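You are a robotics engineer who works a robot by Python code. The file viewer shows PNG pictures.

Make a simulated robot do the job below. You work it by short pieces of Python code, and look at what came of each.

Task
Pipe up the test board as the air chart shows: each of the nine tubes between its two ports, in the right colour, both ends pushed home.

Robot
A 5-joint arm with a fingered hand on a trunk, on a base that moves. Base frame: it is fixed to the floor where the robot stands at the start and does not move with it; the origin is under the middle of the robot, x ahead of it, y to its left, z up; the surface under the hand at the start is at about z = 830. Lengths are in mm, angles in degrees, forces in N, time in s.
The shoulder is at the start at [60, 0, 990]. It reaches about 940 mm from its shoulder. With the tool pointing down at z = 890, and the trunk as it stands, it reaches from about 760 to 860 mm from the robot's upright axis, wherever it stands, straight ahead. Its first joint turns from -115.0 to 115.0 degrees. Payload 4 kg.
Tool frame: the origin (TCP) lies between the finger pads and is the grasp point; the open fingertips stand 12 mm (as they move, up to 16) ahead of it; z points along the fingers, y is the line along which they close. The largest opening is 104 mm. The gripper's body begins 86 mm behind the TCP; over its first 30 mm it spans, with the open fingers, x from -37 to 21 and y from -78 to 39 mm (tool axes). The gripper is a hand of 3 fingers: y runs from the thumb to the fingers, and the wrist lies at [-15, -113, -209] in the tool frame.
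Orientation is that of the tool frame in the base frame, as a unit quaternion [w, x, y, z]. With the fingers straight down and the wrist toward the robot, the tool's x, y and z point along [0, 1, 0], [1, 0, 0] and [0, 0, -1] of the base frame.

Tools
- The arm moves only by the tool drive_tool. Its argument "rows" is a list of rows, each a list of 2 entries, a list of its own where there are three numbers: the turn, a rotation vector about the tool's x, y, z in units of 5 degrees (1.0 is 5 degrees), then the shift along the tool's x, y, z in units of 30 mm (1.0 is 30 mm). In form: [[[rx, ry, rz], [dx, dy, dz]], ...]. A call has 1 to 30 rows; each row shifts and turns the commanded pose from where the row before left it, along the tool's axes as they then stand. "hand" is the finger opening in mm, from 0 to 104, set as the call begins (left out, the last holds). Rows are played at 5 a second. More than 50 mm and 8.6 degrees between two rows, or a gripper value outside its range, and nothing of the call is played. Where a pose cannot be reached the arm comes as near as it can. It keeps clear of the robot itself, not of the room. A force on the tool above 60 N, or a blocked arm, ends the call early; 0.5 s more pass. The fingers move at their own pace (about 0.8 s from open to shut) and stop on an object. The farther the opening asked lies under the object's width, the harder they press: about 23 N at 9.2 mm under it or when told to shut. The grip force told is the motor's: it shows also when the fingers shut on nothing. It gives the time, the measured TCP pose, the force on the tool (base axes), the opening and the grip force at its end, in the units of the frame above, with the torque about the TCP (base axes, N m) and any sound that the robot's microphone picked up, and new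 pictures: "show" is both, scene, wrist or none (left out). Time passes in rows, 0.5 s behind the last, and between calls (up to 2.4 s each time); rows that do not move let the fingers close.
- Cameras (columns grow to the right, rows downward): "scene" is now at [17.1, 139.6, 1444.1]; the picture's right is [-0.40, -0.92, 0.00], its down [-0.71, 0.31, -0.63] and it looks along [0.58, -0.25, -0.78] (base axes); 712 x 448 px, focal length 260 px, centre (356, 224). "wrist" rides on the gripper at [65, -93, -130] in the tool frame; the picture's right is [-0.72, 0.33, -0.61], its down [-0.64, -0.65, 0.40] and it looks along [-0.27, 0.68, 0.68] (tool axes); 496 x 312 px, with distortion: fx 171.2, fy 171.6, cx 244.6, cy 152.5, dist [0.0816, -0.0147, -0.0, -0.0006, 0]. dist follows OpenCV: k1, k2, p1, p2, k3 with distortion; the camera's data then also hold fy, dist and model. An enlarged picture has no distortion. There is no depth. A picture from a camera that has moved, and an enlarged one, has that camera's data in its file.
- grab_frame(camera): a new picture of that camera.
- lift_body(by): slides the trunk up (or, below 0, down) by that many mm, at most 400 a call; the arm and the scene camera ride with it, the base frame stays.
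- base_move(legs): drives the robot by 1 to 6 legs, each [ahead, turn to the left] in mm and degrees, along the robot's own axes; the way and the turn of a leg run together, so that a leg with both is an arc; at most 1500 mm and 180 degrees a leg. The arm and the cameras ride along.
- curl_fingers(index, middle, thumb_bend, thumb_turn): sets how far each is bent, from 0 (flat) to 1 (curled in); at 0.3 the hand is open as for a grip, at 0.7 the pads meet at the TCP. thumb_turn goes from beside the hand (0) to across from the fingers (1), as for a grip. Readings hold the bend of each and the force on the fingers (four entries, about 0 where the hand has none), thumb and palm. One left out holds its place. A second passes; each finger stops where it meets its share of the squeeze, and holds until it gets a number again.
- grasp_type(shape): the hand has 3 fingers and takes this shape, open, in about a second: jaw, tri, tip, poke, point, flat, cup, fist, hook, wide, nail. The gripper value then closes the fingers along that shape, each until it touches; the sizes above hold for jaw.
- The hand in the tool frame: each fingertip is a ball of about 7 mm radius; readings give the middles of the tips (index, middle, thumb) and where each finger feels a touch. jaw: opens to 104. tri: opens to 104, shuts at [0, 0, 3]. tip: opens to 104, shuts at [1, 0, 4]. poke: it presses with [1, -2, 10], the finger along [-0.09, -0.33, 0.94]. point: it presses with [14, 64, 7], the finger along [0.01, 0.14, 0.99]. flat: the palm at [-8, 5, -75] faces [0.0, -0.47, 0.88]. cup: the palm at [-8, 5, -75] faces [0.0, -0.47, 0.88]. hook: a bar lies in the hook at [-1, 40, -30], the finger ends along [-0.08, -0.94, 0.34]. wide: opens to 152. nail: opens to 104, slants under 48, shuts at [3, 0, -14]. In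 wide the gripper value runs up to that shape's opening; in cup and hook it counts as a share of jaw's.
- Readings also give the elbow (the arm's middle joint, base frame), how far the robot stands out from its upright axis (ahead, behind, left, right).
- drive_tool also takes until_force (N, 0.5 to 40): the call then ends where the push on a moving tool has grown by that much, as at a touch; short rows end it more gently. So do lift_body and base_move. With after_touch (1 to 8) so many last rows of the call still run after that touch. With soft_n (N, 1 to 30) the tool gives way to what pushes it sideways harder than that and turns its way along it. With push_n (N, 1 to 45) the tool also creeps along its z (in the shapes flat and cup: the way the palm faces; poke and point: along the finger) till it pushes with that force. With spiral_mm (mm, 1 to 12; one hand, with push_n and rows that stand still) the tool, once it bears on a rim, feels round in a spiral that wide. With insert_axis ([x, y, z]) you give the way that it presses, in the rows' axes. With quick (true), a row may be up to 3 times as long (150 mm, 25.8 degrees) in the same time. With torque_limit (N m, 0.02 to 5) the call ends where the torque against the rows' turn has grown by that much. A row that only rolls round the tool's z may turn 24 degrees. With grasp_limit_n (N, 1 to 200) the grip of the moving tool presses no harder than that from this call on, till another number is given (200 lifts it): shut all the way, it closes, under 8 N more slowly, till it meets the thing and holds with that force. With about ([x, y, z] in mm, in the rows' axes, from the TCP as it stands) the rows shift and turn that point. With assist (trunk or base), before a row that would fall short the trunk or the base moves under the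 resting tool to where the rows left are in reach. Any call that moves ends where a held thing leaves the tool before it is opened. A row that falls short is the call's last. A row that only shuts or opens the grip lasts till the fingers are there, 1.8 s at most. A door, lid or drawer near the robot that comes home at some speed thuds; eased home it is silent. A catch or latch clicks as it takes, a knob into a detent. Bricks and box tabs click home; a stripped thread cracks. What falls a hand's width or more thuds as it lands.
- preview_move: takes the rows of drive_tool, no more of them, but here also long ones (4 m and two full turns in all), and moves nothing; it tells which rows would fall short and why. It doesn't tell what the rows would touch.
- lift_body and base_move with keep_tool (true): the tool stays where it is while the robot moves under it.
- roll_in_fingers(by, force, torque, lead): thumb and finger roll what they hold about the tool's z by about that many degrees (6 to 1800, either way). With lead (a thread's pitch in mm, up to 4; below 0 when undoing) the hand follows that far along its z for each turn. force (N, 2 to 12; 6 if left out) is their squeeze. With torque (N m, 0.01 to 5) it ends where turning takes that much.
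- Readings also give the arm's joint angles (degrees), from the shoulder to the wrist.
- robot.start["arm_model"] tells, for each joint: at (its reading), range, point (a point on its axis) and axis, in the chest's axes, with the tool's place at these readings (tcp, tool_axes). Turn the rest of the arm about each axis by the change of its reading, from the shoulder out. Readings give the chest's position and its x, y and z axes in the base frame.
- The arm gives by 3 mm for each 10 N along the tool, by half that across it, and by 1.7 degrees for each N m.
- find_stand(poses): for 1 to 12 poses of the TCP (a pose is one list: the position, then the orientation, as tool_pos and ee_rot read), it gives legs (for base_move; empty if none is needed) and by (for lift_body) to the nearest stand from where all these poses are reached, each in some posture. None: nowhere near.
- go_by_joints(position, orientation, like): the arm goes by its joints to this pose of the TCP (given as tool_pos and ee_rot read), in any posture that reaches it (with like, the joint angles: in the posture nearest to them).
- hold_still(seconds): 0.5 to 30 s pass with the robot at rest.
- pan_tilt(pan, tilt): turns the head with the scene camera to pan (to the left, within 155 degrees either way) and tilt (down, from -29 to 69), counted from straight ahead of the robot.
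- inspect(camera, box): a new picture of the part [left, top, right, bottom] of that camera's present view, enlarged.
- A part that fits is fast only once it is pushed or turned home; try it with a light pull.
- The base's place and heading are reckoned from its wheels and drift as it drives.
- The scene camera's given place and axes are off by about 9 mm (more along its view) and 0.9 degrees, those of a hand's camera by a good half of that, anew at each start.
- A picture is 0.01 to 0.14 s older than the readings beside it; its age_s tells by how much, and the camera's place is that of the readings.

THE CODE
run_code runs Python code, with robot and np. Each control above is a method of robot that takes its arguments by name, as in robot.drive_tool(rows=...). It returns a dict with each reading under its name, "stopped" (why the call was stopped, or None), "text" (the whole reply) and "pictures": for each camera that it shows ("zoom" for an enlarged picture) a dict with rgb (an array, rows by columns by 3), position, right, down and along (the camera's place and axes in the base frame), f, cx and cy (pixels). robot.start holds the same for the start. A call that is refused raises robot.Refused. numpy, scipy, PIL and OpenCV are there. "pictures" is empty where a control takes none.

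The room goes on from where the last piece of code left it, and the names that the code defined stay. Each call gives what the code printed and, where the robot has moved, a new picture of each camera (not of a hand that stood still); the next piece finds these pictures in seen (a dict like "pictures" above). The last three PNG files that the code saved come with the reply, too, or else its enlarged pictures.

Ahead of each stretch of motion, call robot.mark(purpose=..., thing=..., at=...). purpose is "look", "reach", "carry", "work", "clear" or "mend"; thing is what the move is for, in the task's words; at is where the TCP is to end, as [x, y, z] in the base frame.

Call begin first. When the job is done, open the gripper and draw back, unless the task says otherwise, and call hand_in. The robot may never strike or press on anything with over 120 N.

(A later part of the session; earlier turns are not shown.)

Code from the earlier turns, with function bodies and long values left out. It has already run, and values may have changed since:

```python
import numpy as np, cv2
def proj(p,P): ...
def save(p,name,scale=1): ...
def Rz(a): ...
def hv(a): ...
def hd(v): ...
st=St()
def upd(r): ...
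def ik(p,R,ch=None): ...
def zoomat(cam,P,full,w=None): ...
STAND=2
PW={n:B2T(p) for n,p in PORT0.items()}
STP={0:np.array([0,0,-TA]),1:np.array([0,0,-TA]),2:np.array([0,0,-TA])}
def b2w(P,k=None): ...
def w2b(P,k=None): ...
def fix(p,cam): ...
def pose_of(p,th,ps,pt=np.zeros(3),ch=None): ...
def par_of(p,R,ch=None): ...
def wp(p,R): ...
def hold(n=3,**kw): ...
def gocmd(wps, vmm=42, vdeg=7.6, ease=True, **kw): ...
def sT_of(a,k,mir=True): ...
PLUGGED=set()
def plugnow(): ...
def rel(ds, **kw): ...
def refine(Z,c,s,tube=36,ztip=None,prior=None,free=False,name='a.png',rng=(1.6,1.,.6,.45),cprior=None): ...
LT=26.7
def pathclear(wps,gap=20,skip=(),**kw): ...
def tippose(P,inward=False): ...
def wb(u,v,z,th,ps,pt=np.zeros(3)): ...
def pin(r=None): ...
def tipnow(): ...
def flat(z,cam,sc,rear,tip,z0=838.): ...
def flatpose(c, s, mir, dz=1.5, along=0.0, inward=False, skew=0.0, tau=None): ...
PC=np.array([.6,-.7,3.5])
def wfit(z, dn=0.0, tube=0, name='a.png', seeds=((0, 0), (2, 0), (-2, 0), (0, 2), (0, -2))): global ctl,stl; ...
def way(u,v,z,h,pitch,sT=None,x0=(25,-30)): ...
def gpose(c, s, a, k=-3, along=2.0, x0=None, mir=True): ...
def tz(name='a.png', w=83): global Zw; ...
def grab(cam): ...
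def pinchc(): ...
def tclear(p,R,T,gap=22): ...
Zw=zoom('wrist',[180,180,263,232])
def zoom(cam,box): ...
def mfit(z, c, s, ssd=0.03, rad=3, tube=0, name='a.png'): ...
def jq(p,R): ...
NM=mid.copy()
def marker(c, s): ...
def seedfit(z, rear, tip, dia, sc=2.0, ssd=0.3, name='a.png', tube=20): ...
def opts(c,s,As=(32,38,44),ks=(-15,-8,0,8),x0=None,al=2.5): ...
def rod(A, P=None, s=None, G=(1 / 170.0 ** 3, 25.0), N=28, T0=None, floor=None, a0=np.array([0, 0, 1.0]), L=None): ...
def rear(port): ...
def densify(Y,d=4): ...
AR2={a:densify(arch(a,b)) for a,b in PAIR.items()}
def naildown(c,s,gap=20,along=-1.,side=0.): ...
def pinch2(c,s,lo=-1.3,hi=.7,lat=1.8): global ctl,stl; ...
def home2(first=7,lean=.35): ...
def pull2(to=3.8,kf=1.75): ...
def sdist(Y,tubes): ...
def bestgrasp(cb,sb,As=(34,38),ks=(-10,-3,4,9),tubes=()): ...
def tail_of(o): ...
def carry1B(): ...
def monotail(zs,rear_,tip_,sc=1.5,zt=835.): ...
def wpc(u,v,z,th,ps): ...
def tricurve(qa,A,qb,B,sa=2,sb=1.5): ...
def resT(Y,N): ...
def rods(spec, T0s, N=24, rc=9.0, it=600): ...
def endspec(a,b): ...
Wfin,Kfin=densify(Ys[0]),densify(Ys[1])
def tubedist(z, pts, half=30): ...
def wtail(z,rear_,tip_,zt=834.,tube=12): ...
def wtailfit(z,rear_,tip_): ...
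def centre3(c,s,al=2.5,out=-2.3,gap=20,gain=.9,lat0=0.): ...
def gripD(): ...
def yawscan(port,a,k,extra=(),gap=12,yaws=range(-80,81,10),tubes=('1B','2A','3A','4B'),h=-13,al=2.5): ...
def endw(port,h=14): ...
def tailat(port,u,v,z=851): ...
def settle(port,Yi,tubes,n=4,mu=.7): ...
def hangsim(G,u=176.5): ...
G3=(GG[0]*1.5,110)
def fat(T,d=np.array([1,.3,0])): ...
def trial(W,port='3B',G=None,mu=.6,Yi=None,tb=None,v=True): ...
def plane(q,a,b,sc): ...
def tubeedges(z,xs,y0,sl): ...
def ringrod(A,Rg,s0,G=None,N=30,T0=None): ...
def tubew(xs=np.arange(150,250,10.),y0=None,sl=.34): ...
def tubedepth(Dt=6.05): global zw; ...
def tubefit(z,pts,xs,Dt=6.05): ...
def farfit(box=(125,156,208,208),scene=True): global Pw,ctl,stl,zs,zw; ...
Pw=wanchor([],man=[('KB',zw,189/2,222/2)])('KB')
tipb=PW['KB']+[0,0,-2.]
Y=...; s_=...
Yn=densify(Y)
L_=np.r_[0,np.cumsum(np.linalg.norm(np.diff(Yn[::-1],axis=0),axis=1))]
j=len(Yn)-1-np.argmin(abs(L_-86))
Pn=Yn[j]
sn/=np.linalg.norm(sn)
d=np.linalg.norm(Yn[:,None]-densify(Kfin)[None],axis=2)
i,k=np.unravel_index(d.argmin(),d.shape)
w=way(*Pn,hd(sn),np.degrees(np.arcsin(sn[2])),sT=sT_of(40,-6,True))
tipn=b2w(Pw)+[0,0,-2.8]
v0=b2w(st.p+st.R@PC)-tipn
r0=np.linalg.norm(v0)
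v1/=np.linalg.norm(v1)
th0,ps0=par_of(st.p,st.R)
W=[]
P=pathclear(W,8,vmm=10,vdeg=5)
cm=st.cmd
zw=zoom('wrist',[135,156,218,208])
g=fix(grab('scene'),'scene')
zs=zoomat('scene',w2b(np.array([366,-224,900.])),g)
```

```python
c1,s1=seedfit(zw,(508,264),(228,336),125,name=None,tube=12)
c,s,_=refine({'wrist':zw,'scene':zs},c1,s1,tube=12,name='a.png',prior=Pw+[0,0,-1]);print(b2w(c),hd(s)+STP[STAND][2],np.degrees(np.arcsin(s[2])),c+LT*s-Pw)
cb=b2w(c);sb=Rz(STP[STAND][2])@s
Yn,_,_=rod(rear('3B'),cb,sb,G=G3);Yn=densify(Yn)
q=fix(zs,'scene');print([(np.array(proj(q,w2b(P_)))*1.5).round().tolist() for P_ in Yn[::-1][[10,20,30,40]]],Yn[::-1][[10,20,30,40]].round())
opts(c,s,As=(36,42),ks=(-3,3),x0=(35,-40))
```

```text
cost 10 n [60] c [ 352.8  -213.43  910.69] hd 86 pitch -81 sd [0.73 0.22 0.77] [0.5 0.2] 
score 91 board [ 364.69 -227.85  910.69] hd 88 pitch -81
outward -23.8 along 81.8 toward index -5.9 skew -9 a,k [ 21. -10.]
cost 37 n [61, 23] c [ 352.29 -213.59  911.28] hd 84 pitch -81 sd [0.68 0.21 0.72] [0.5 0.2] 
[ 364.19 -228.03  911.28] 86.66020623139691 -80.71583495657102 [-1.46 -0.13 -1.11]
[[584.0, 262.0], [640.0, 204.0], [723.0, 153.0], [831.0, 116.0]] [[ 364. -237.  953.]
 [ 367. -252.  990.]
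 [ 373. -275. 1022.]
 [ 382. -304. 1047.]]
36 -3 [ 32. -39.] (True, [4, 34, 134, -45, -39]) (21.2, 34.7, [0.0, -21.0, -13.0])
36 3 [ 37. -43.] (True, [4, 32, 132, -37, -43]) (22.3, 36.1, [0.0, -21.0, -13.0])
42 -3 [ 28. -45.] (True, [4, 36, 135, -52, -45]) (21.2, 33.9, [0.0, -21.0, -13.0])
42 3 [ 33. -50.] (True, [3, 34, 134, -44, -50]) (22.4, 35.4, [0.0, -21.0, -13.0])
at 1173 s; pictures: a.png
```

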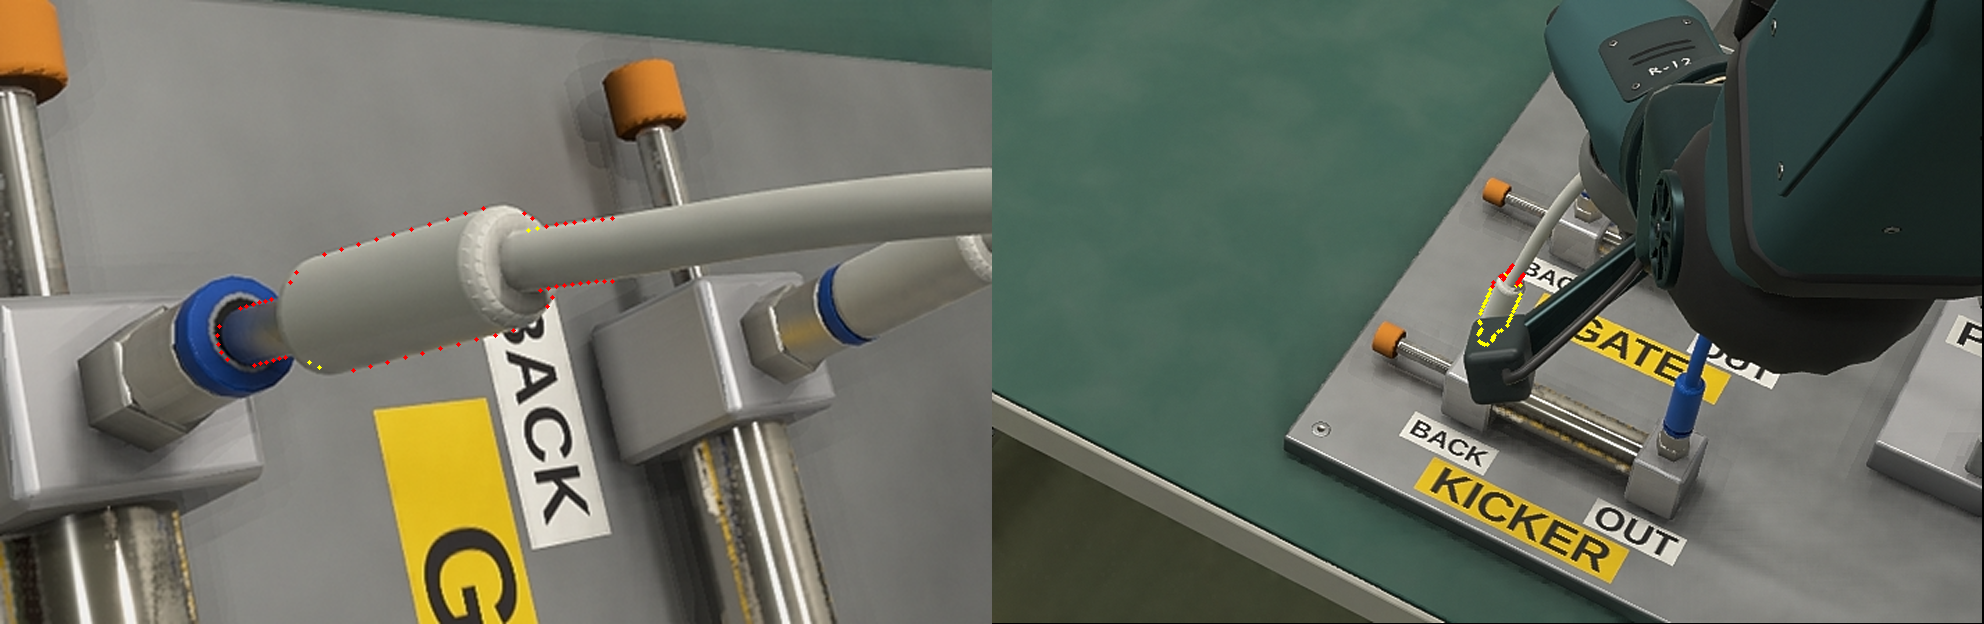

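```python
c=c+[1.,.1,-.6]
(p,R,x),=gpose(c,s,37,-2,2.5,x0=(33,-40));n_=np.cross(R[:,1],s);n_/=np.linalg.norm(n_);n_*=np.sign(n_@R[:,2]);print(x)
W=[wpc(366,-246,975,33,-22),wpc(364.5,-235,946,33,-32),np.r_[p-s*10+n_*.5,x],np.r_[p+n_*.5,x]]
P=pathclear(W,24,vmm=16,vdeg=5);print([tclear(a,b,Yn,24)[0] for a,b in P],[tclear(a,b,densify(Kfin),24)[0] for a,b in P])
r=gocmd(W,vmm=16,vdeg=5,hand=24);hold(1);tz('b.png');c,s=mfit(Zw,c,s,ssd=.06,tube=8);print('mark %.1f'%marker(c,s),b2w(c),s,c+LT*s-Pw)
```

```text
[ 32.48 -40.71]
n 8 all ok True qmin [  4.  19.   0. 133.   0. -45. -41.] qmax [  9.  34.   0. 136.   0. -32. -18.]
[64.0, 61.8, 56.8, 52.1, 46.3, 37.8, 27.1, 22.1]
[5, 9, 9, 9, 9, 9, 8, 7] [35, 44, 47, 48, 49, 49, 50, 50]
t 1175 stop None pos [ 351.7 -213.1  916.7] err [-0.7   0.31  0.27] rot err 0.2 F [0.1, -0.2, 0.4] gap 24.8 grip 0.0
t 1176 None gap 24.8 grip 0.1 [0.0, 0.1, 0.1, 0.0, 0.1, 0.0] [[0.0, 18.7, 3.9], [-9.4, -2.5, -47.3], [0.1, -20.2, 2.9]] None [0.19, -0.01, -0.22]
cost 11 n [61] c [ 353.78 -213.87  910.57] hd 61 pitch -78 sd [1.01 0.26 0.33] [0.9 0.7] 
score 87
outward 0.8 along 3.2 toward index 0.1 skew 2 a,k [33.  1.]
mark 0.5 [ 365.69 -228.25  910.57] [ 0.1   0.18 -0.98] [ 2.27  0.06 -1.6 ]
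at 1175 s; pictures: scene, wrist, b.png, a.png
```

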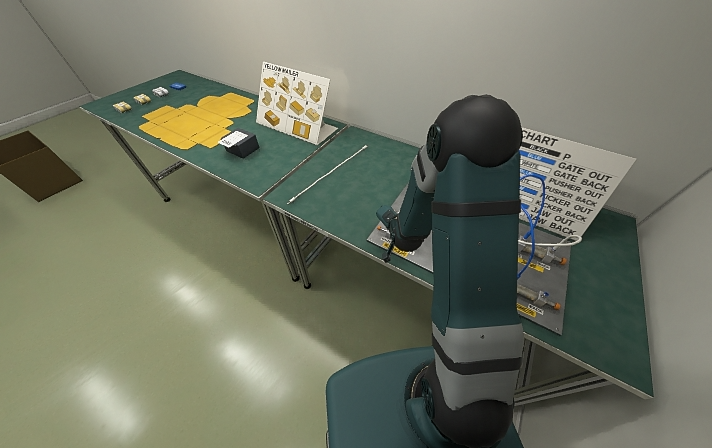

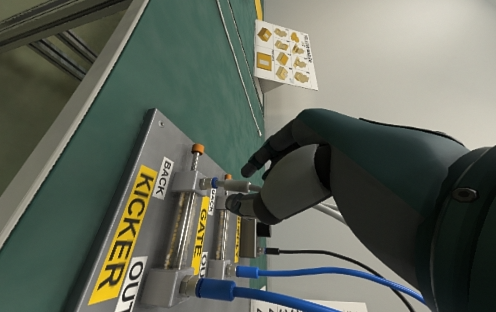

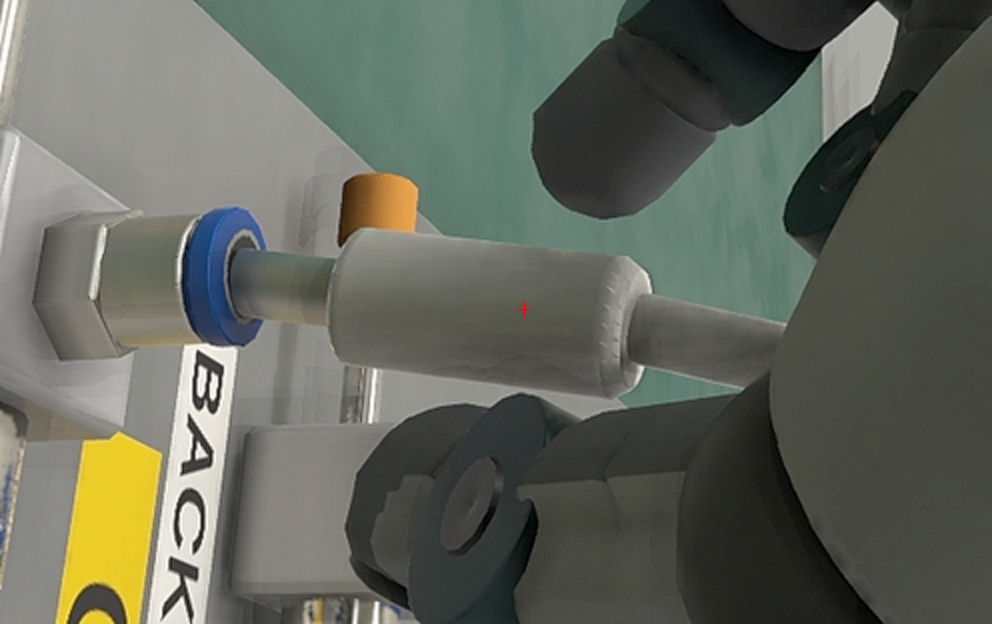

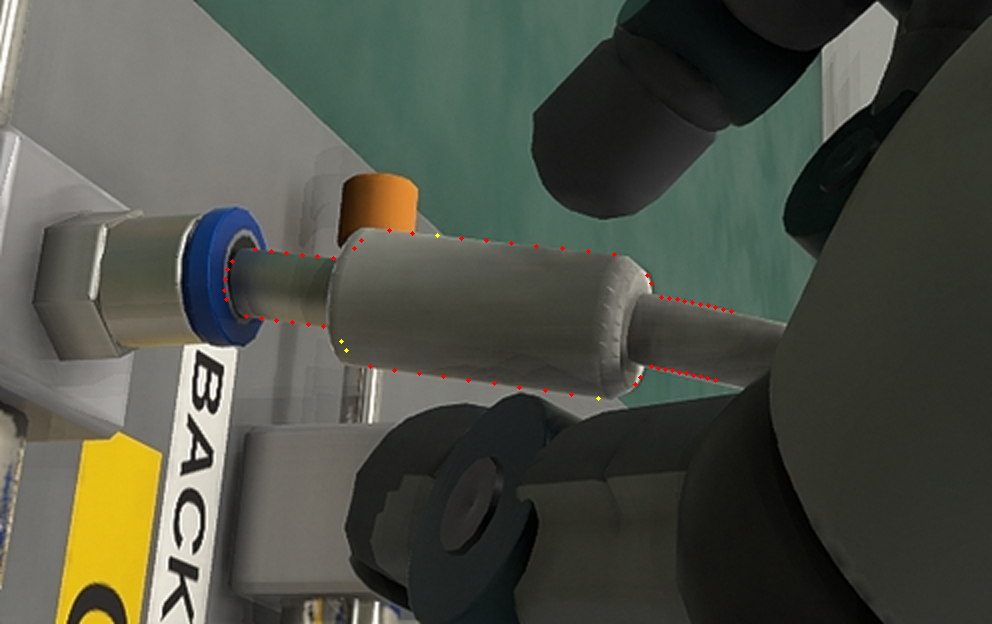

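```python
s=(s+Rz(-STP[STAND][2])@sb)/2;s/=np.linalg.norm(s)
c,s=centre3(c,s,al=2.8,out=-.4,gap=19,gain=1.);print(b2w(c),s)
```

```text
move [ 1.26 -0.49 -0.36] (21.2, 34.3, [0.0, -23.0, -13.0])
cost 13 n [57] c [ 355.91 -213.27  909.72] hd 72 pitch -80 sd [0.94 0.25 0.31] [1.  0.7] 
score 93
outward -0.2 along 3.2 toward index 1.0 skew 0 a,k [35. -1.]
mark -0.8 [0.0, 0.0, 0.0, 0.1, 0.0, 0.0] [-0.16, -0.29, 0.04]
[ 367.8  -227.56  909.72] [ 0.05  0.16 -0.99]
at 1177 s; pictures: scene, wrist, b.png, a.png
```

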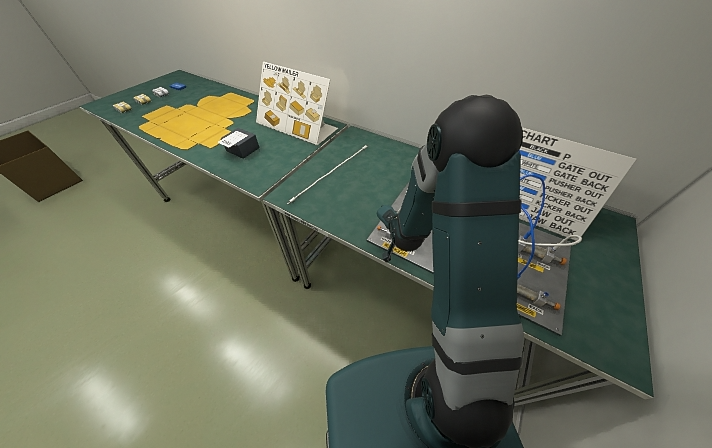

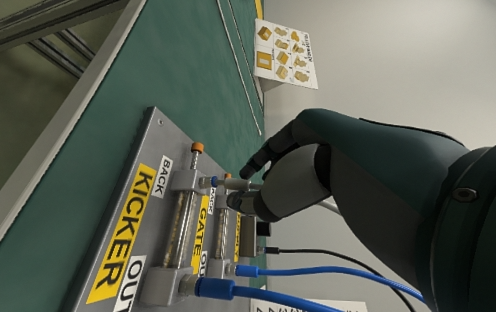

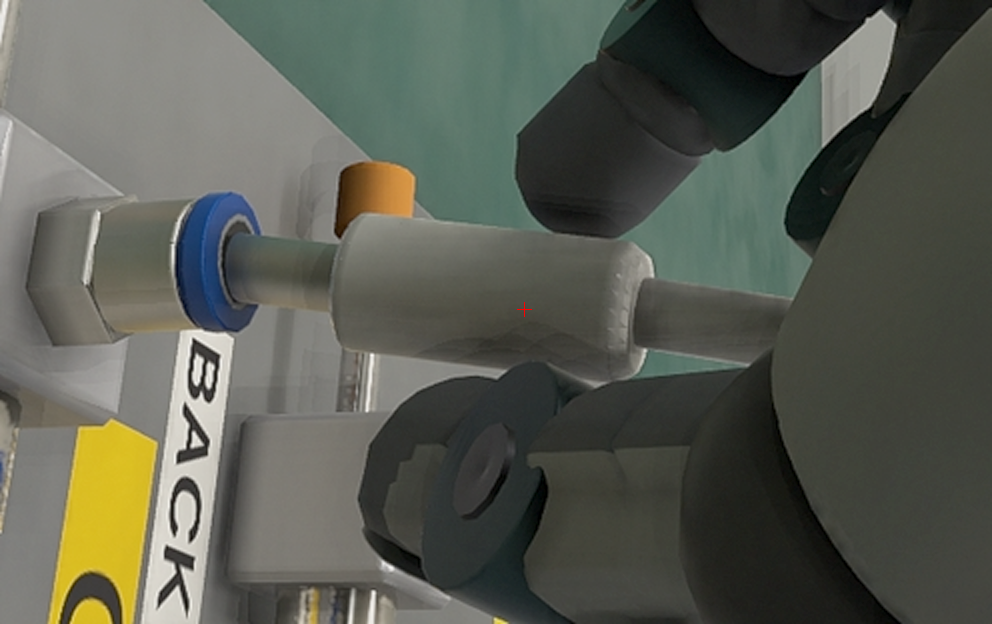

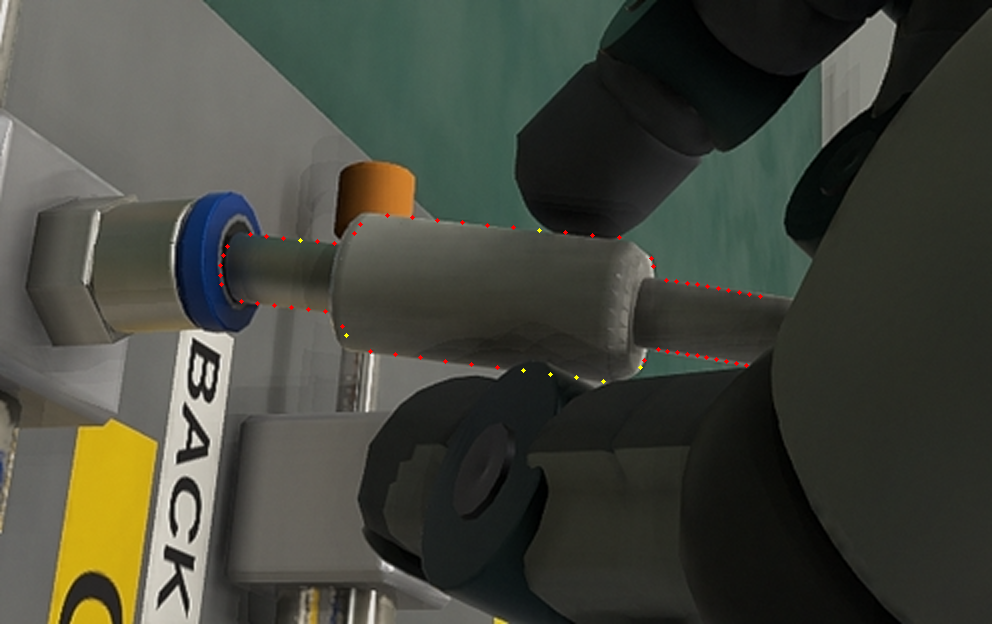

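```python
print(pinch2(c,s,lo=-1.5,hi=.7));gripD();wfit(Zw,name='a.png');print(plugnow()[1],tipnow()-Pw,st.r['mean force'])
```

```text
t 1179 None gap 7.4 grip 11.6 [11.5, 0.1, 0.0, 0.1, 11.1, 0.1] [[0.9, 9.1, 3.8], [-8.8, -3.6, -57.4], [-0.4, -12.4, 3.2]] [[1.2, 5.4, 4.1], None, [1.3, -7.1, 3.5]] [0.23, 0.09, 0.06]
t 1179.1 F 11.5 11.1 tips [0.9 9.1 3.8] [ -0.4 -12.4   3.2] dist 21.5 axis pt [ 2.31 -0.97  4.17] bias [ 2.12 -0.23  0.74]
cost 11 n [36] c [ 354.17 -213.84  909.42] hd 96 pitch -79 sd [0.64 0.2  0.29] [1.1 0.5] 
outward -0.4 along 2.9 toward index 0.2 skew 2 a,k [40. -2.]
True
marker 0.03 yc -1.65 D 0.5
cost 11 n [36] c [ 354.17 -213.84  909.42] hd 96 pitch -79 sd [0.64 0.2  0.29] [1.1 0.5] 
outward -0.4 along 2.9 toward index 0.2 skew 2 a,k [40. -2.]
[-0.02  0.19 -0.98] [-0.58  0.4  -2.83] [0.23, 0.09, 0.06]
at 1179 s; pictures: scene, wrist, b.png, a.png
```

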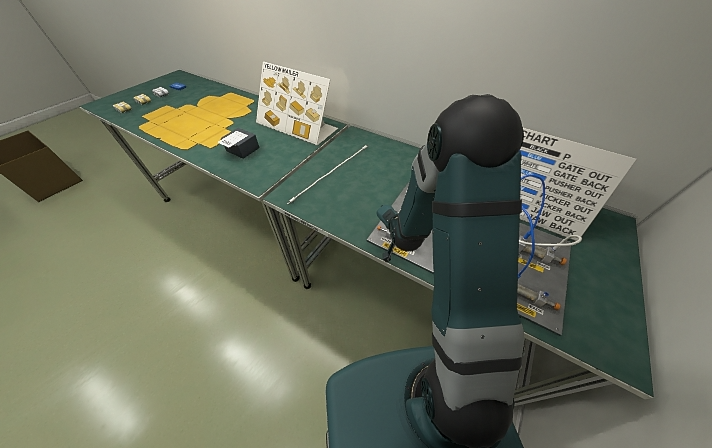

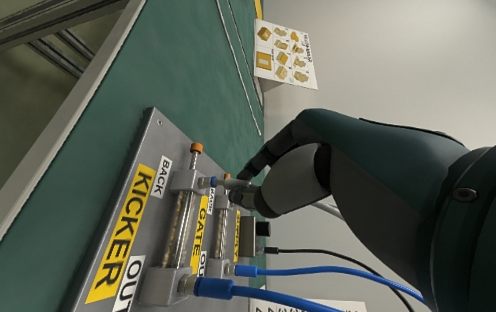

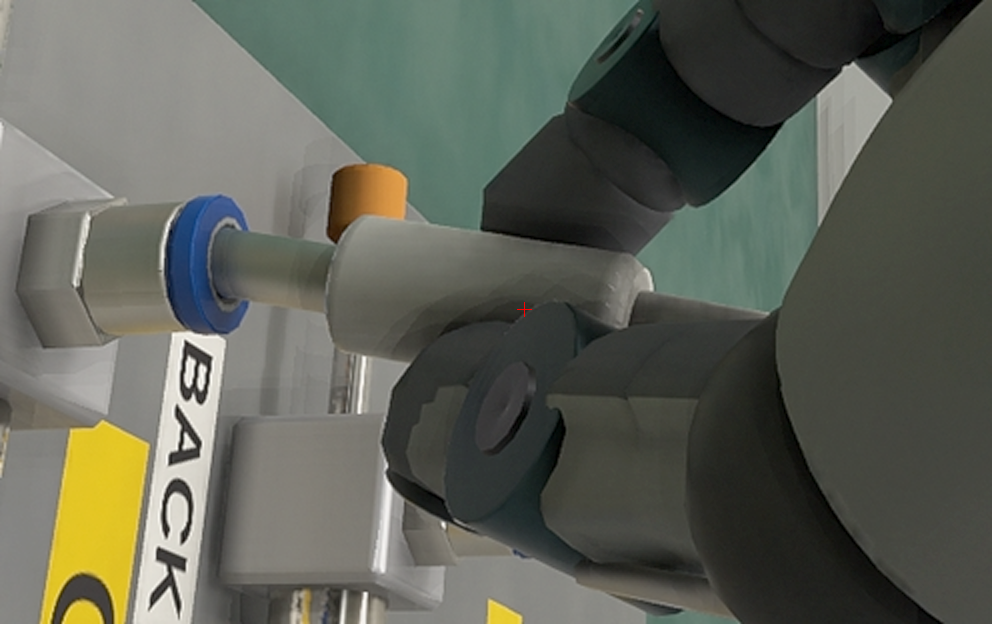

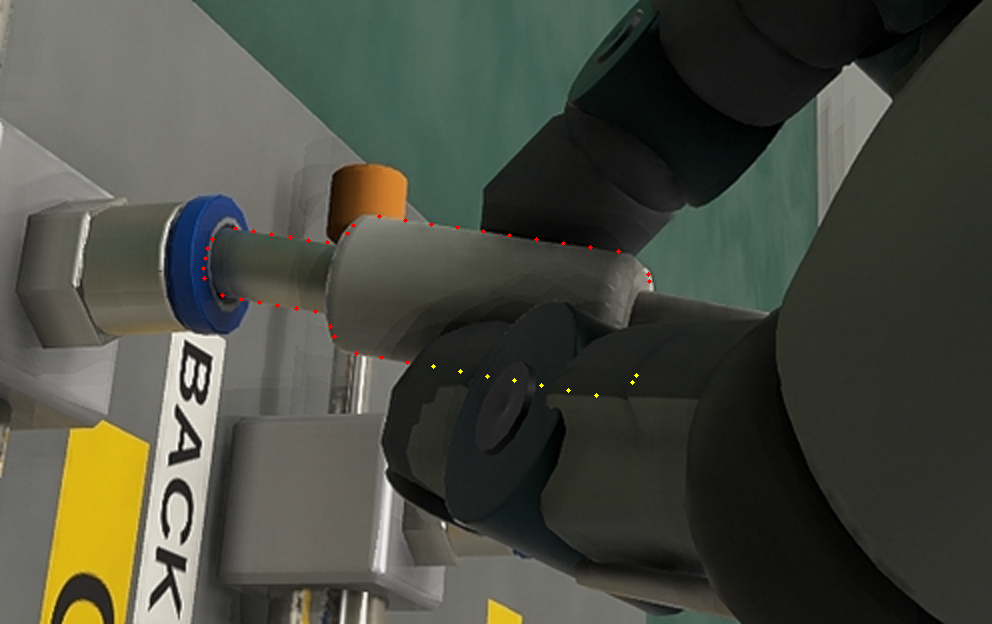

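```python
c,s=plugnow();s=np.array([0,.19,-.98]);s/=np.linalg.norm(s);stl=st.R.T@s
p,R=tippose(tipnow()+[0,0,-.8]);print(b2w(p),par_of(p,R),p-st.p)
robot.mark(purpose='work',thing='white tube plug into KICKER BACK',at=(p-[0,0,11]).round().tolist())
st.cmd=None;r=gocmd([wp(p,R)],vmm=5,vdeg=3);hold(2);pin();tz('b.png');wfit(Zw,name='a.png');print(plugnow()[1],tipnow()-Pw,st.r['mean force'])
```

```text
[ 365.06 -221.44  915.05] (np.float64(37.88034228965239), np.float64(-52.1850797794689)) [-0.25  6.16 -0.55]
t 1180 stop None pos [ 352.9 -206.   914.5] err [-0.55  1.04 -0.55] rot err 0.2 F [-0.6, -0.8, 0.6] gap 7.4 grip 11.7
t 1181 None gap 7.4 grip 12.1 [11.1, 0.0, 0.1, 0.0, 11.4, 0.0] [[0.9, 9.1, 3.8], [-8.8, -3.6, -57.4], [-0.4, -12.4, 3.2]] [[0.3, 4.6, 4.1], None, [1.4, -6.5, 3.2]] [0.24, -0.37, -0.1]
t 1181.0 F 11.1 11.4 tips [0.9 9.1 3.8] [ -0.4 -12.4   3.2] dist 21.5 axis pt [ 1.29 -1.04  3.83] bias [ 0.88 -0.18  0.36]
cost 5 n [34] c [ 353.74 -207.83  908.83] hd -129 pitch -87 sd [0.59 0.23 0.31] [1.2 1.1] 
outward -0.2 along 2.7 toward index 0.1 skew -1 a,k [40. -4.]
[-0.04 -0.05 -1.  ] [-1.42  0.11 -3.86] [0.24, -0.37, -0.1]
at 1181 s; pictures: scene, wrist, b.png, a.png
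```

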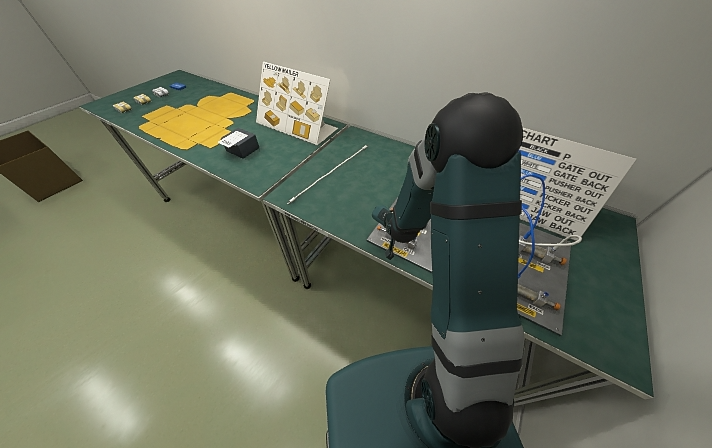

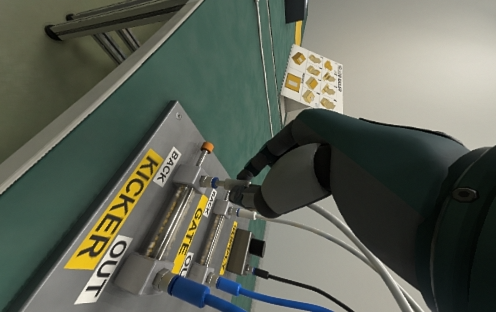

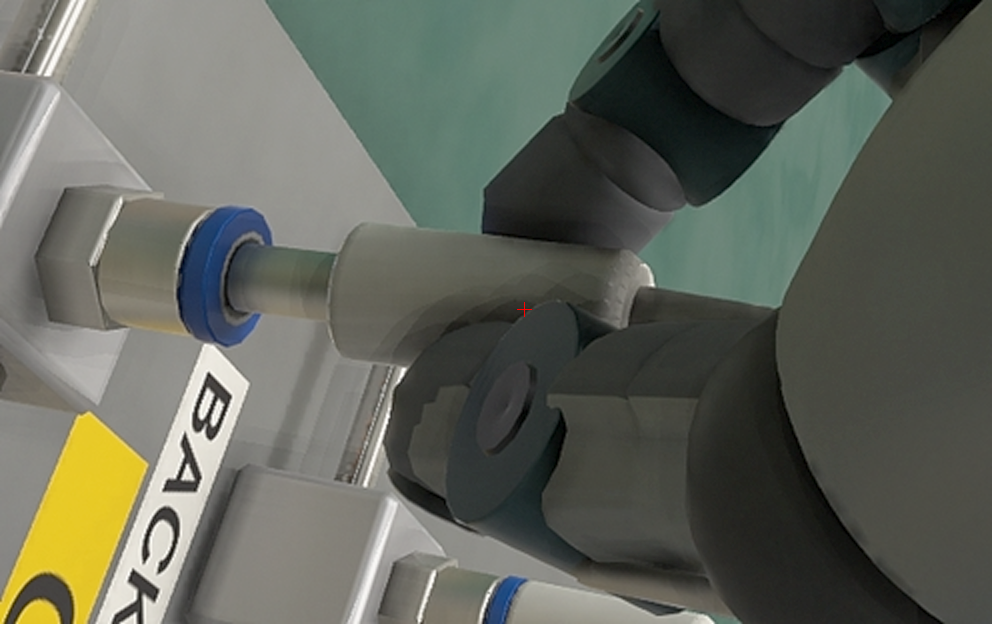

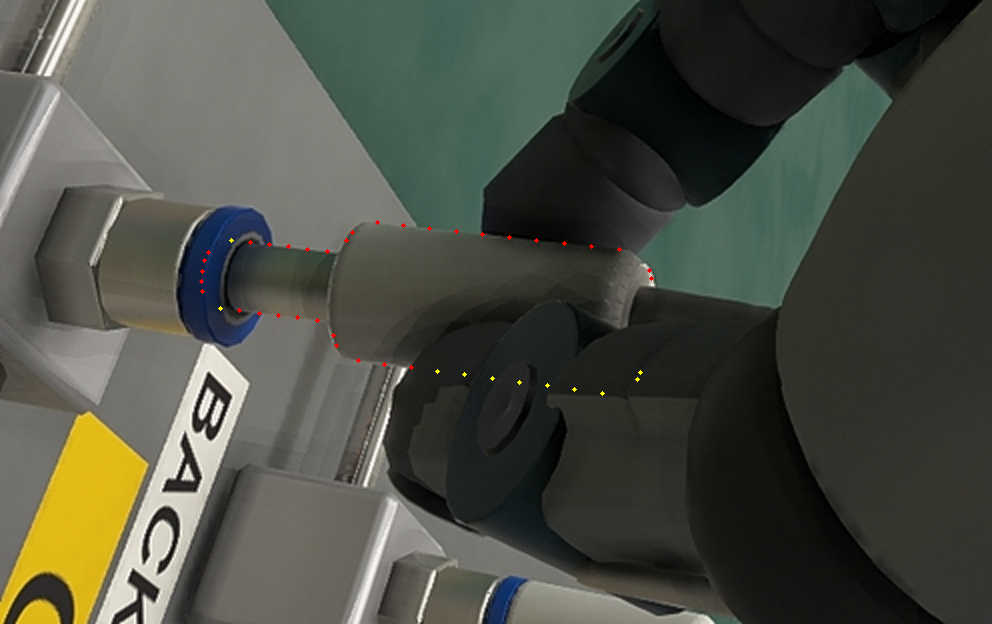

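```python
ok=home2(first=7,lean=.35)
```

```text
t 1183 None pos [ 352.  -208.   904.2] F [1.1, 2.4, 9.7] [1.39, 2.16, 10.78] fing [22.2, 0.1, 0.0, 0.0, 20.3, 0.0] []
t 1184 None pos [ 351.9 -208.4  903. ] F [0.2, 0.8, 15.1] [0.52, 0.64, 14.87] fing [22.7, 0.0, 0.0, 0.0, 22.1, 0.0] ['heard: snap']
t 1184.5 F 22.7 22.1 tips [0.9 9.1 3.8] [ 0.8 -9.9  2.1] dist 19.1 axis pt [0.58 0.2  3.37] bias [-0.23 -0.    0.54]
snap
at 1185 s; pictures: scene, wrist, b.png
```

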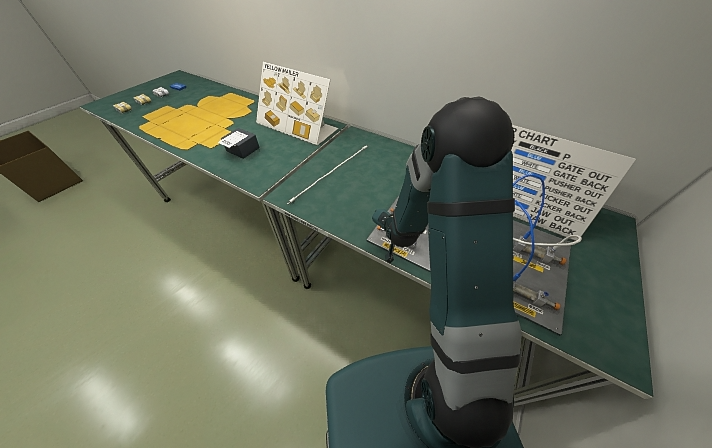

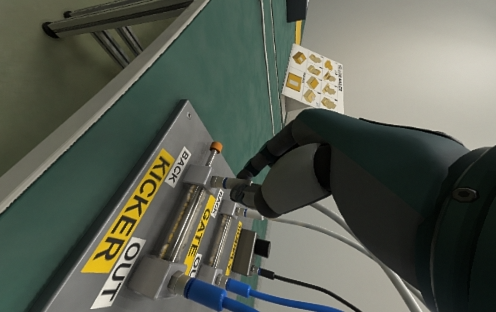

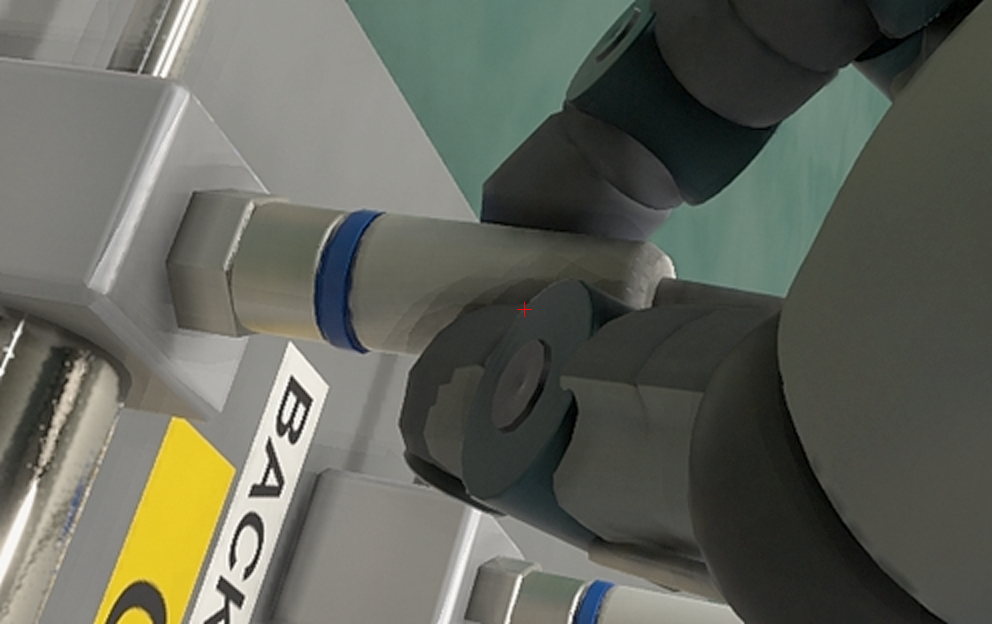

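```python
f=pull2();print(f);PLUGGED.add('KB')
g=fix(grab('scene'),'scene');zs=zoomat('scene',w2b(np.array([330,165,838.])),g);save(zs,'s.png',1.4)
```

```text
t 1187 None pos [ 352.5 -210.3  906.4] F [0.9, -0.1, 0.5] [0.95, 0.45, 0.12] fing [20.2, 0.1, 0.0, 0.1, 19.1, 0.0] []
t 1188 None pos [ 352.9 -209.4  906.4] F [0.0, 0.1, -3.7] [0.67, 0.61, -2.53] fing [20.3, 0.0, 0.1, 0.0, 19.9, 0.0] []
-2.53
at 1188 s; pictures: scene, wrist, b.png, s.png
```

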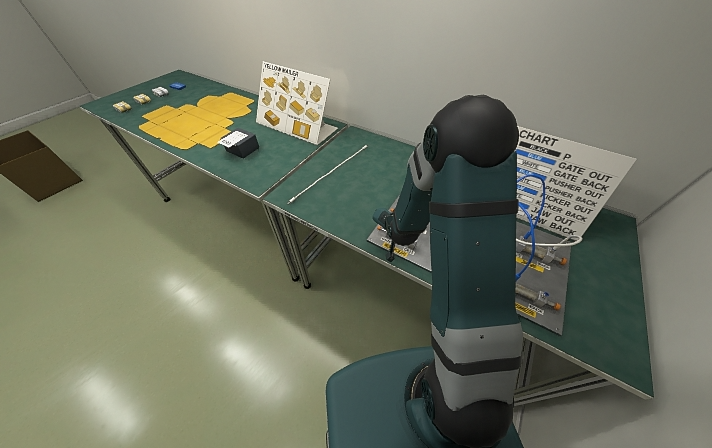

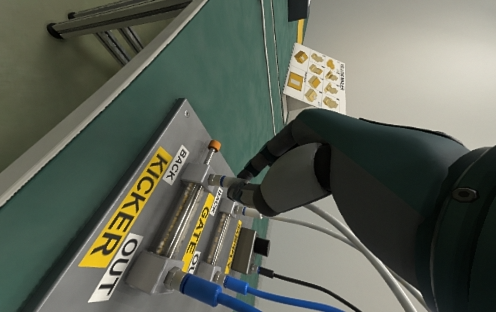

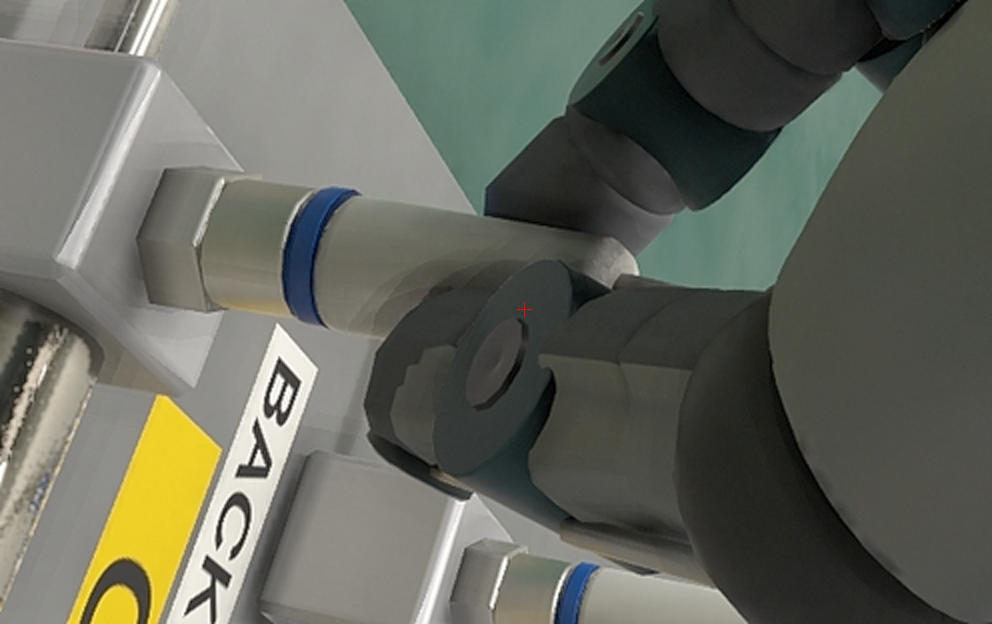

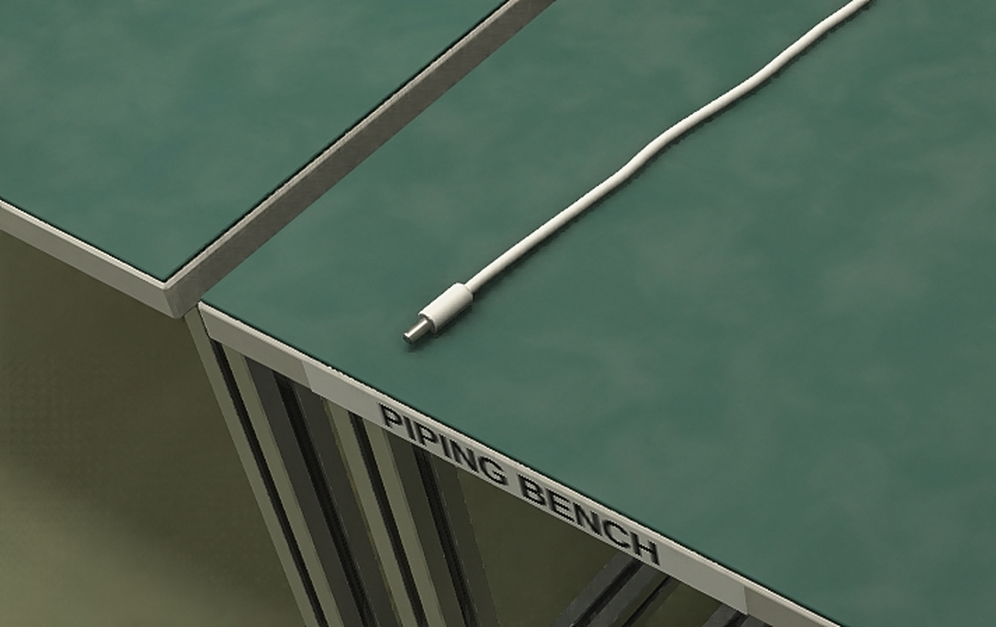

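```python
c,s=flat(zs,'scene',1.4,(467,288),(409,338))
c,s,kv=refine({'scene':zs},c,s,ztip=831.5,name=None);print(b2w(c),hd(s)+STP[STAND][2])
p,R,t_,sk=flatpose(c,s,True,tau=-27);pg=c-R@NM;SN=R.T@hv(hd(s)+sk);print(sk,par_of(pg,R),ik(pg,R),b2w(pg),ik(pg+[0,0,62],R))
th,ps=par_of(pg,R)
Wm=[wb(320,-150,945,40,-46),wb(320,40,935,th,ps),wp(pg+[0,0,62],R)]
th0,ps0=par_of(st.p,st.R);W0=[np.r_[st.p-st.R[:,2]*b+[0,0,u_],th0,ps0] for b,u_ in zip((20,38),(4,10))]
print([b2w(w[:3]) for w in W0]);st.cmd=None;P=pathclear(W0+Wm,22,skip=('KB',),vmm=38)
for k in ('3A','3B','1B'): print(k,[tclear(a,b,AR2[k],22)[0] for a,b in P])
```

```text
len 40.7 board [323.1  193.28 838.  ] hd base 176 rel radial 116 dist 809
cost 33 n [65] c [327.87 208.23 838.63] hd 179 pitch 5 sd [0.57 0.41 0.52] [1.4 1.1] 
[321.49 192.33 838.63] 181.7550367565625
1.110841464425994 (np.float64(42.27836807474799), np.float64(-38.18193705187293)) (array([-22.12,  81.49,   0.  ,  39.35,   0.  ,  11.4 , -38.2 ]), np.float64(0.48418030043993326), True) [330.31 195.11 826.64] (array([-22.13,  73.13,   0.  ,  45.51,   0.  ,  13.6 , -38.2 ]), np.float64(0.48298810267411535), True)
[array([ 352.48, -221.08,  926.05]), array([ 341.55, -218.62,  946.14])]
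n 14 all ok True qmin [-22.  26.   0.  45.   0. -35. -52.] qmax [  2.  73.   0. 134.   0.  14. -38.]
[45.6, 68.8, 71.7, 77.8, 87.6, 97.1, 94.9, 92.2, 88.8, 81.9, 71.5, 58.9, 48.5, 43.4]
3A [60, 78, 115, 150, 172, 193, 215, 236, 260, 283, 307, 331, 350, 359]
3B [11, 24, 44, 74, 107, 139, 163, 184, 205, 224, 243, 263, 279, 286]
1B [103, 125, 142, 157, 176, 199, 218, 234, 251, 267, 283, 301, 315, 322]
at 1188 s; pictures: none, as the robot has not moved
```

```python
robot.mark(purpose='clear',thing='white tube plug in KICKER BACK',at=W0[1][:3].round().tolist())
rel([[0,0,-2],[0,0,0]],hand=22,grasp_limit_n=11)
robot.mark(purpose='reach',thing='white tube for 2B to PUSHER BACK',at=pg.round().tolist())
r=gocmd(W0+Wm,vmm=38);cm=st.cmd
upd(robot.grasp_type(shape='nail'));st.cmd=cm
zw=zoomat('wrist',c,fix(grab('wrist'),'wrist'));save(zw,'a.png',2)
g=fix(grab('scene'),'scene');zs2=zoomat('scene',w2b(np.array([440,-400,960.])),g,w=200);save(zs2,'s.png',1.5)
```

```text
t 1190 None pos [ 352.5 -209.9  906.5] F [0.5, -1.3, 0.2] None fing [0.0, 0.1, 0.0, 0.0, 0.1, 0.0] []
t 1193 stop None pos [336.7 210.9 886.9] err [-0.11  0.27 -1.74] rot err 0.3 F [0.8, -0.5, -0.3] gap 23.8 grip 0.0
at 1194 s; pictures: scene, wrist, a.png, s.png
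```

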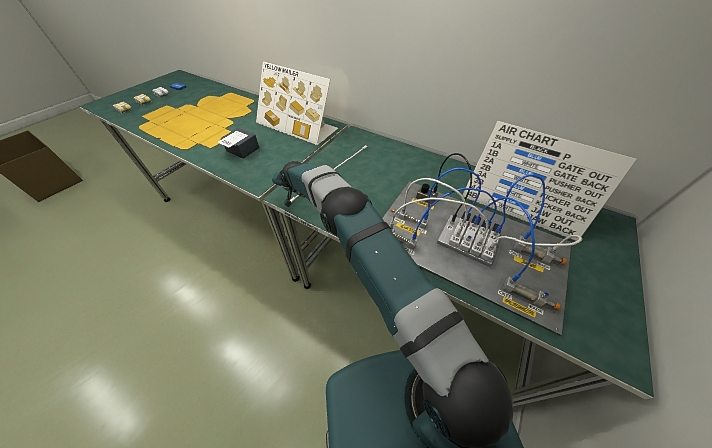

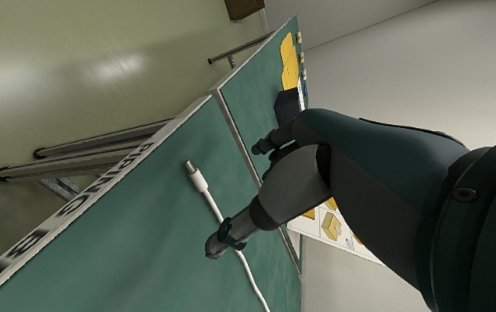

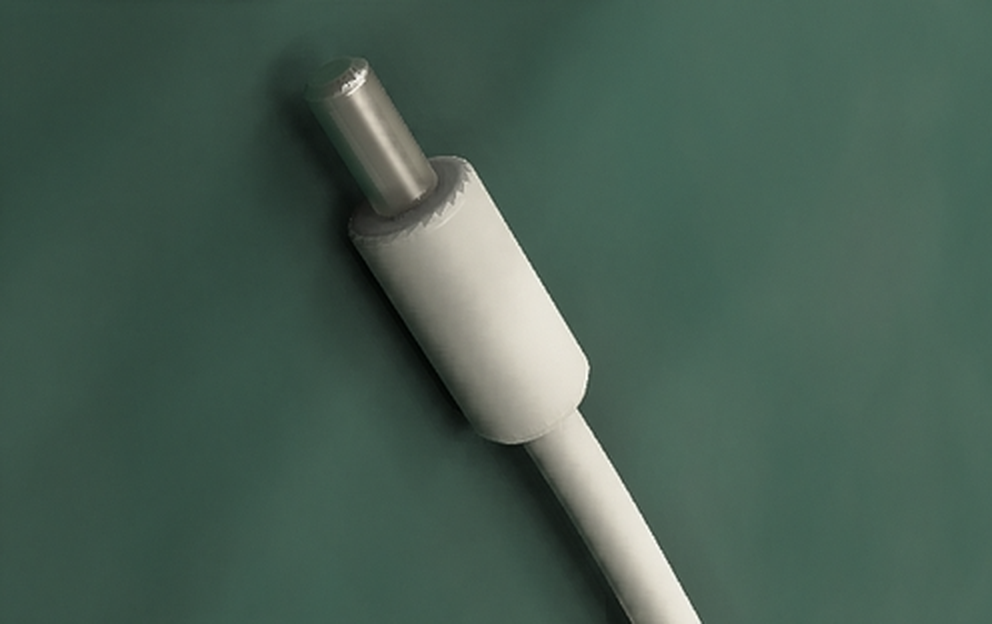

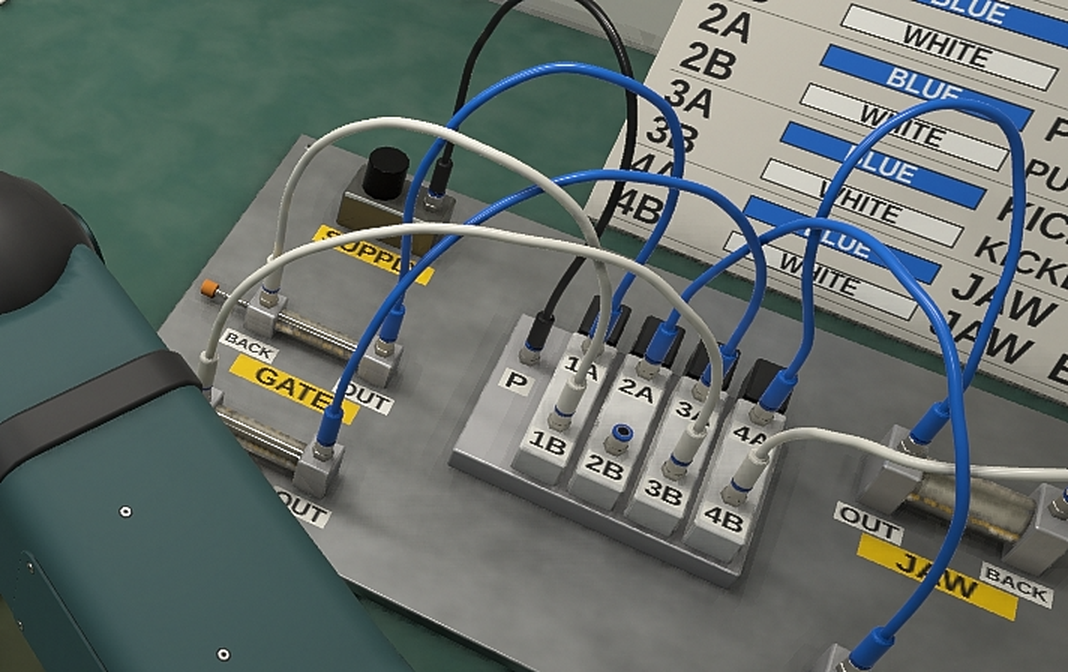

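```python
ZARCH=zs2;ZARCH_STP=STP[STAND].copy()
c1,s1=flat(zw,'wrist',2,(533,408),(336,80))
c1,s1,kv=refine({'wrist':zw},c1,s1,ztip=831.5,name='a.png');print(b2w(c1),hd(s1)+STP[STAND][2],c1-c)
c,s=c1,s1
p,R,t_,sk=flatpose(c,s,True,tau=-27);pg=c-R@NM;SN=R.T@hv(hd(s)+sk);print(sk,par_of(pg,R),ik(pg,R),b2w(pg))
if np.linalg.norm(b2w(c)[:2]-[321.5,192.5])<4:
    r=gocmd([wp(pg+[0,0,28],R)],vmm=14,vdeg=4,hand=22)
    naildown(c,s,gap=22,along=0,side=0);tz('b.png');print(st.r['touch'])
```

```text
len 38.1 board [319.42 192.03 838.  ] hd base 173 rel radial 113 dist 807
cost 4 n [55] c [326.13 209.03 837.3 ] hd 174 pitch -0 sd [0.31 0.26 0.35] [1.  0.8] 
[319.72 193.06 837.3 ] 176.03061366691094 [-1.74  0.8  -1.33]
6.937939820228911 (np.float64(42.27836563700586), np.float64(-38.1816537179284)) (array([-22.23,  81.91,   0.  ,  38.82,   0.  ,  11.55, -38.18]), np.float64(0.4974339467413084), True) [328.53 195.86 825.3 ]
t 1195 stop None pos [335.7 211.  852. ] err [ 0.64 -0.45 -1.3 ] rot err 0.4 F [-0.5, 0.0, 0.3] gap 34.0 grip 5.1
t 1196 None pos [335.1 212.9 832.7] F [0.1, -0.3, 0.4] None fing [0.0, 0.1, 0.0, 0.0, 0.1, 0.1] []
rest [-0.56 -3.45 -7.32]
t 1198 stopped in row 6: the force on the tool changed by as much as was asked; the commanded pose now lies on the row's line, as far along as the tool got pos [333.6 209.  827.9] F [0.2, 0.3, 1.0] None fing [0.0, 0.0, 0.1, 0.1, 1.9, 0.1] []
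[array([318.17, 210.43, 839.1 ]), array([319.98, 174.51, 839.  ])]
[None, None, [8.2, -20.1, -8.0]]
at 1198 s; pictures: scene, wrist, a.png, b.png
```

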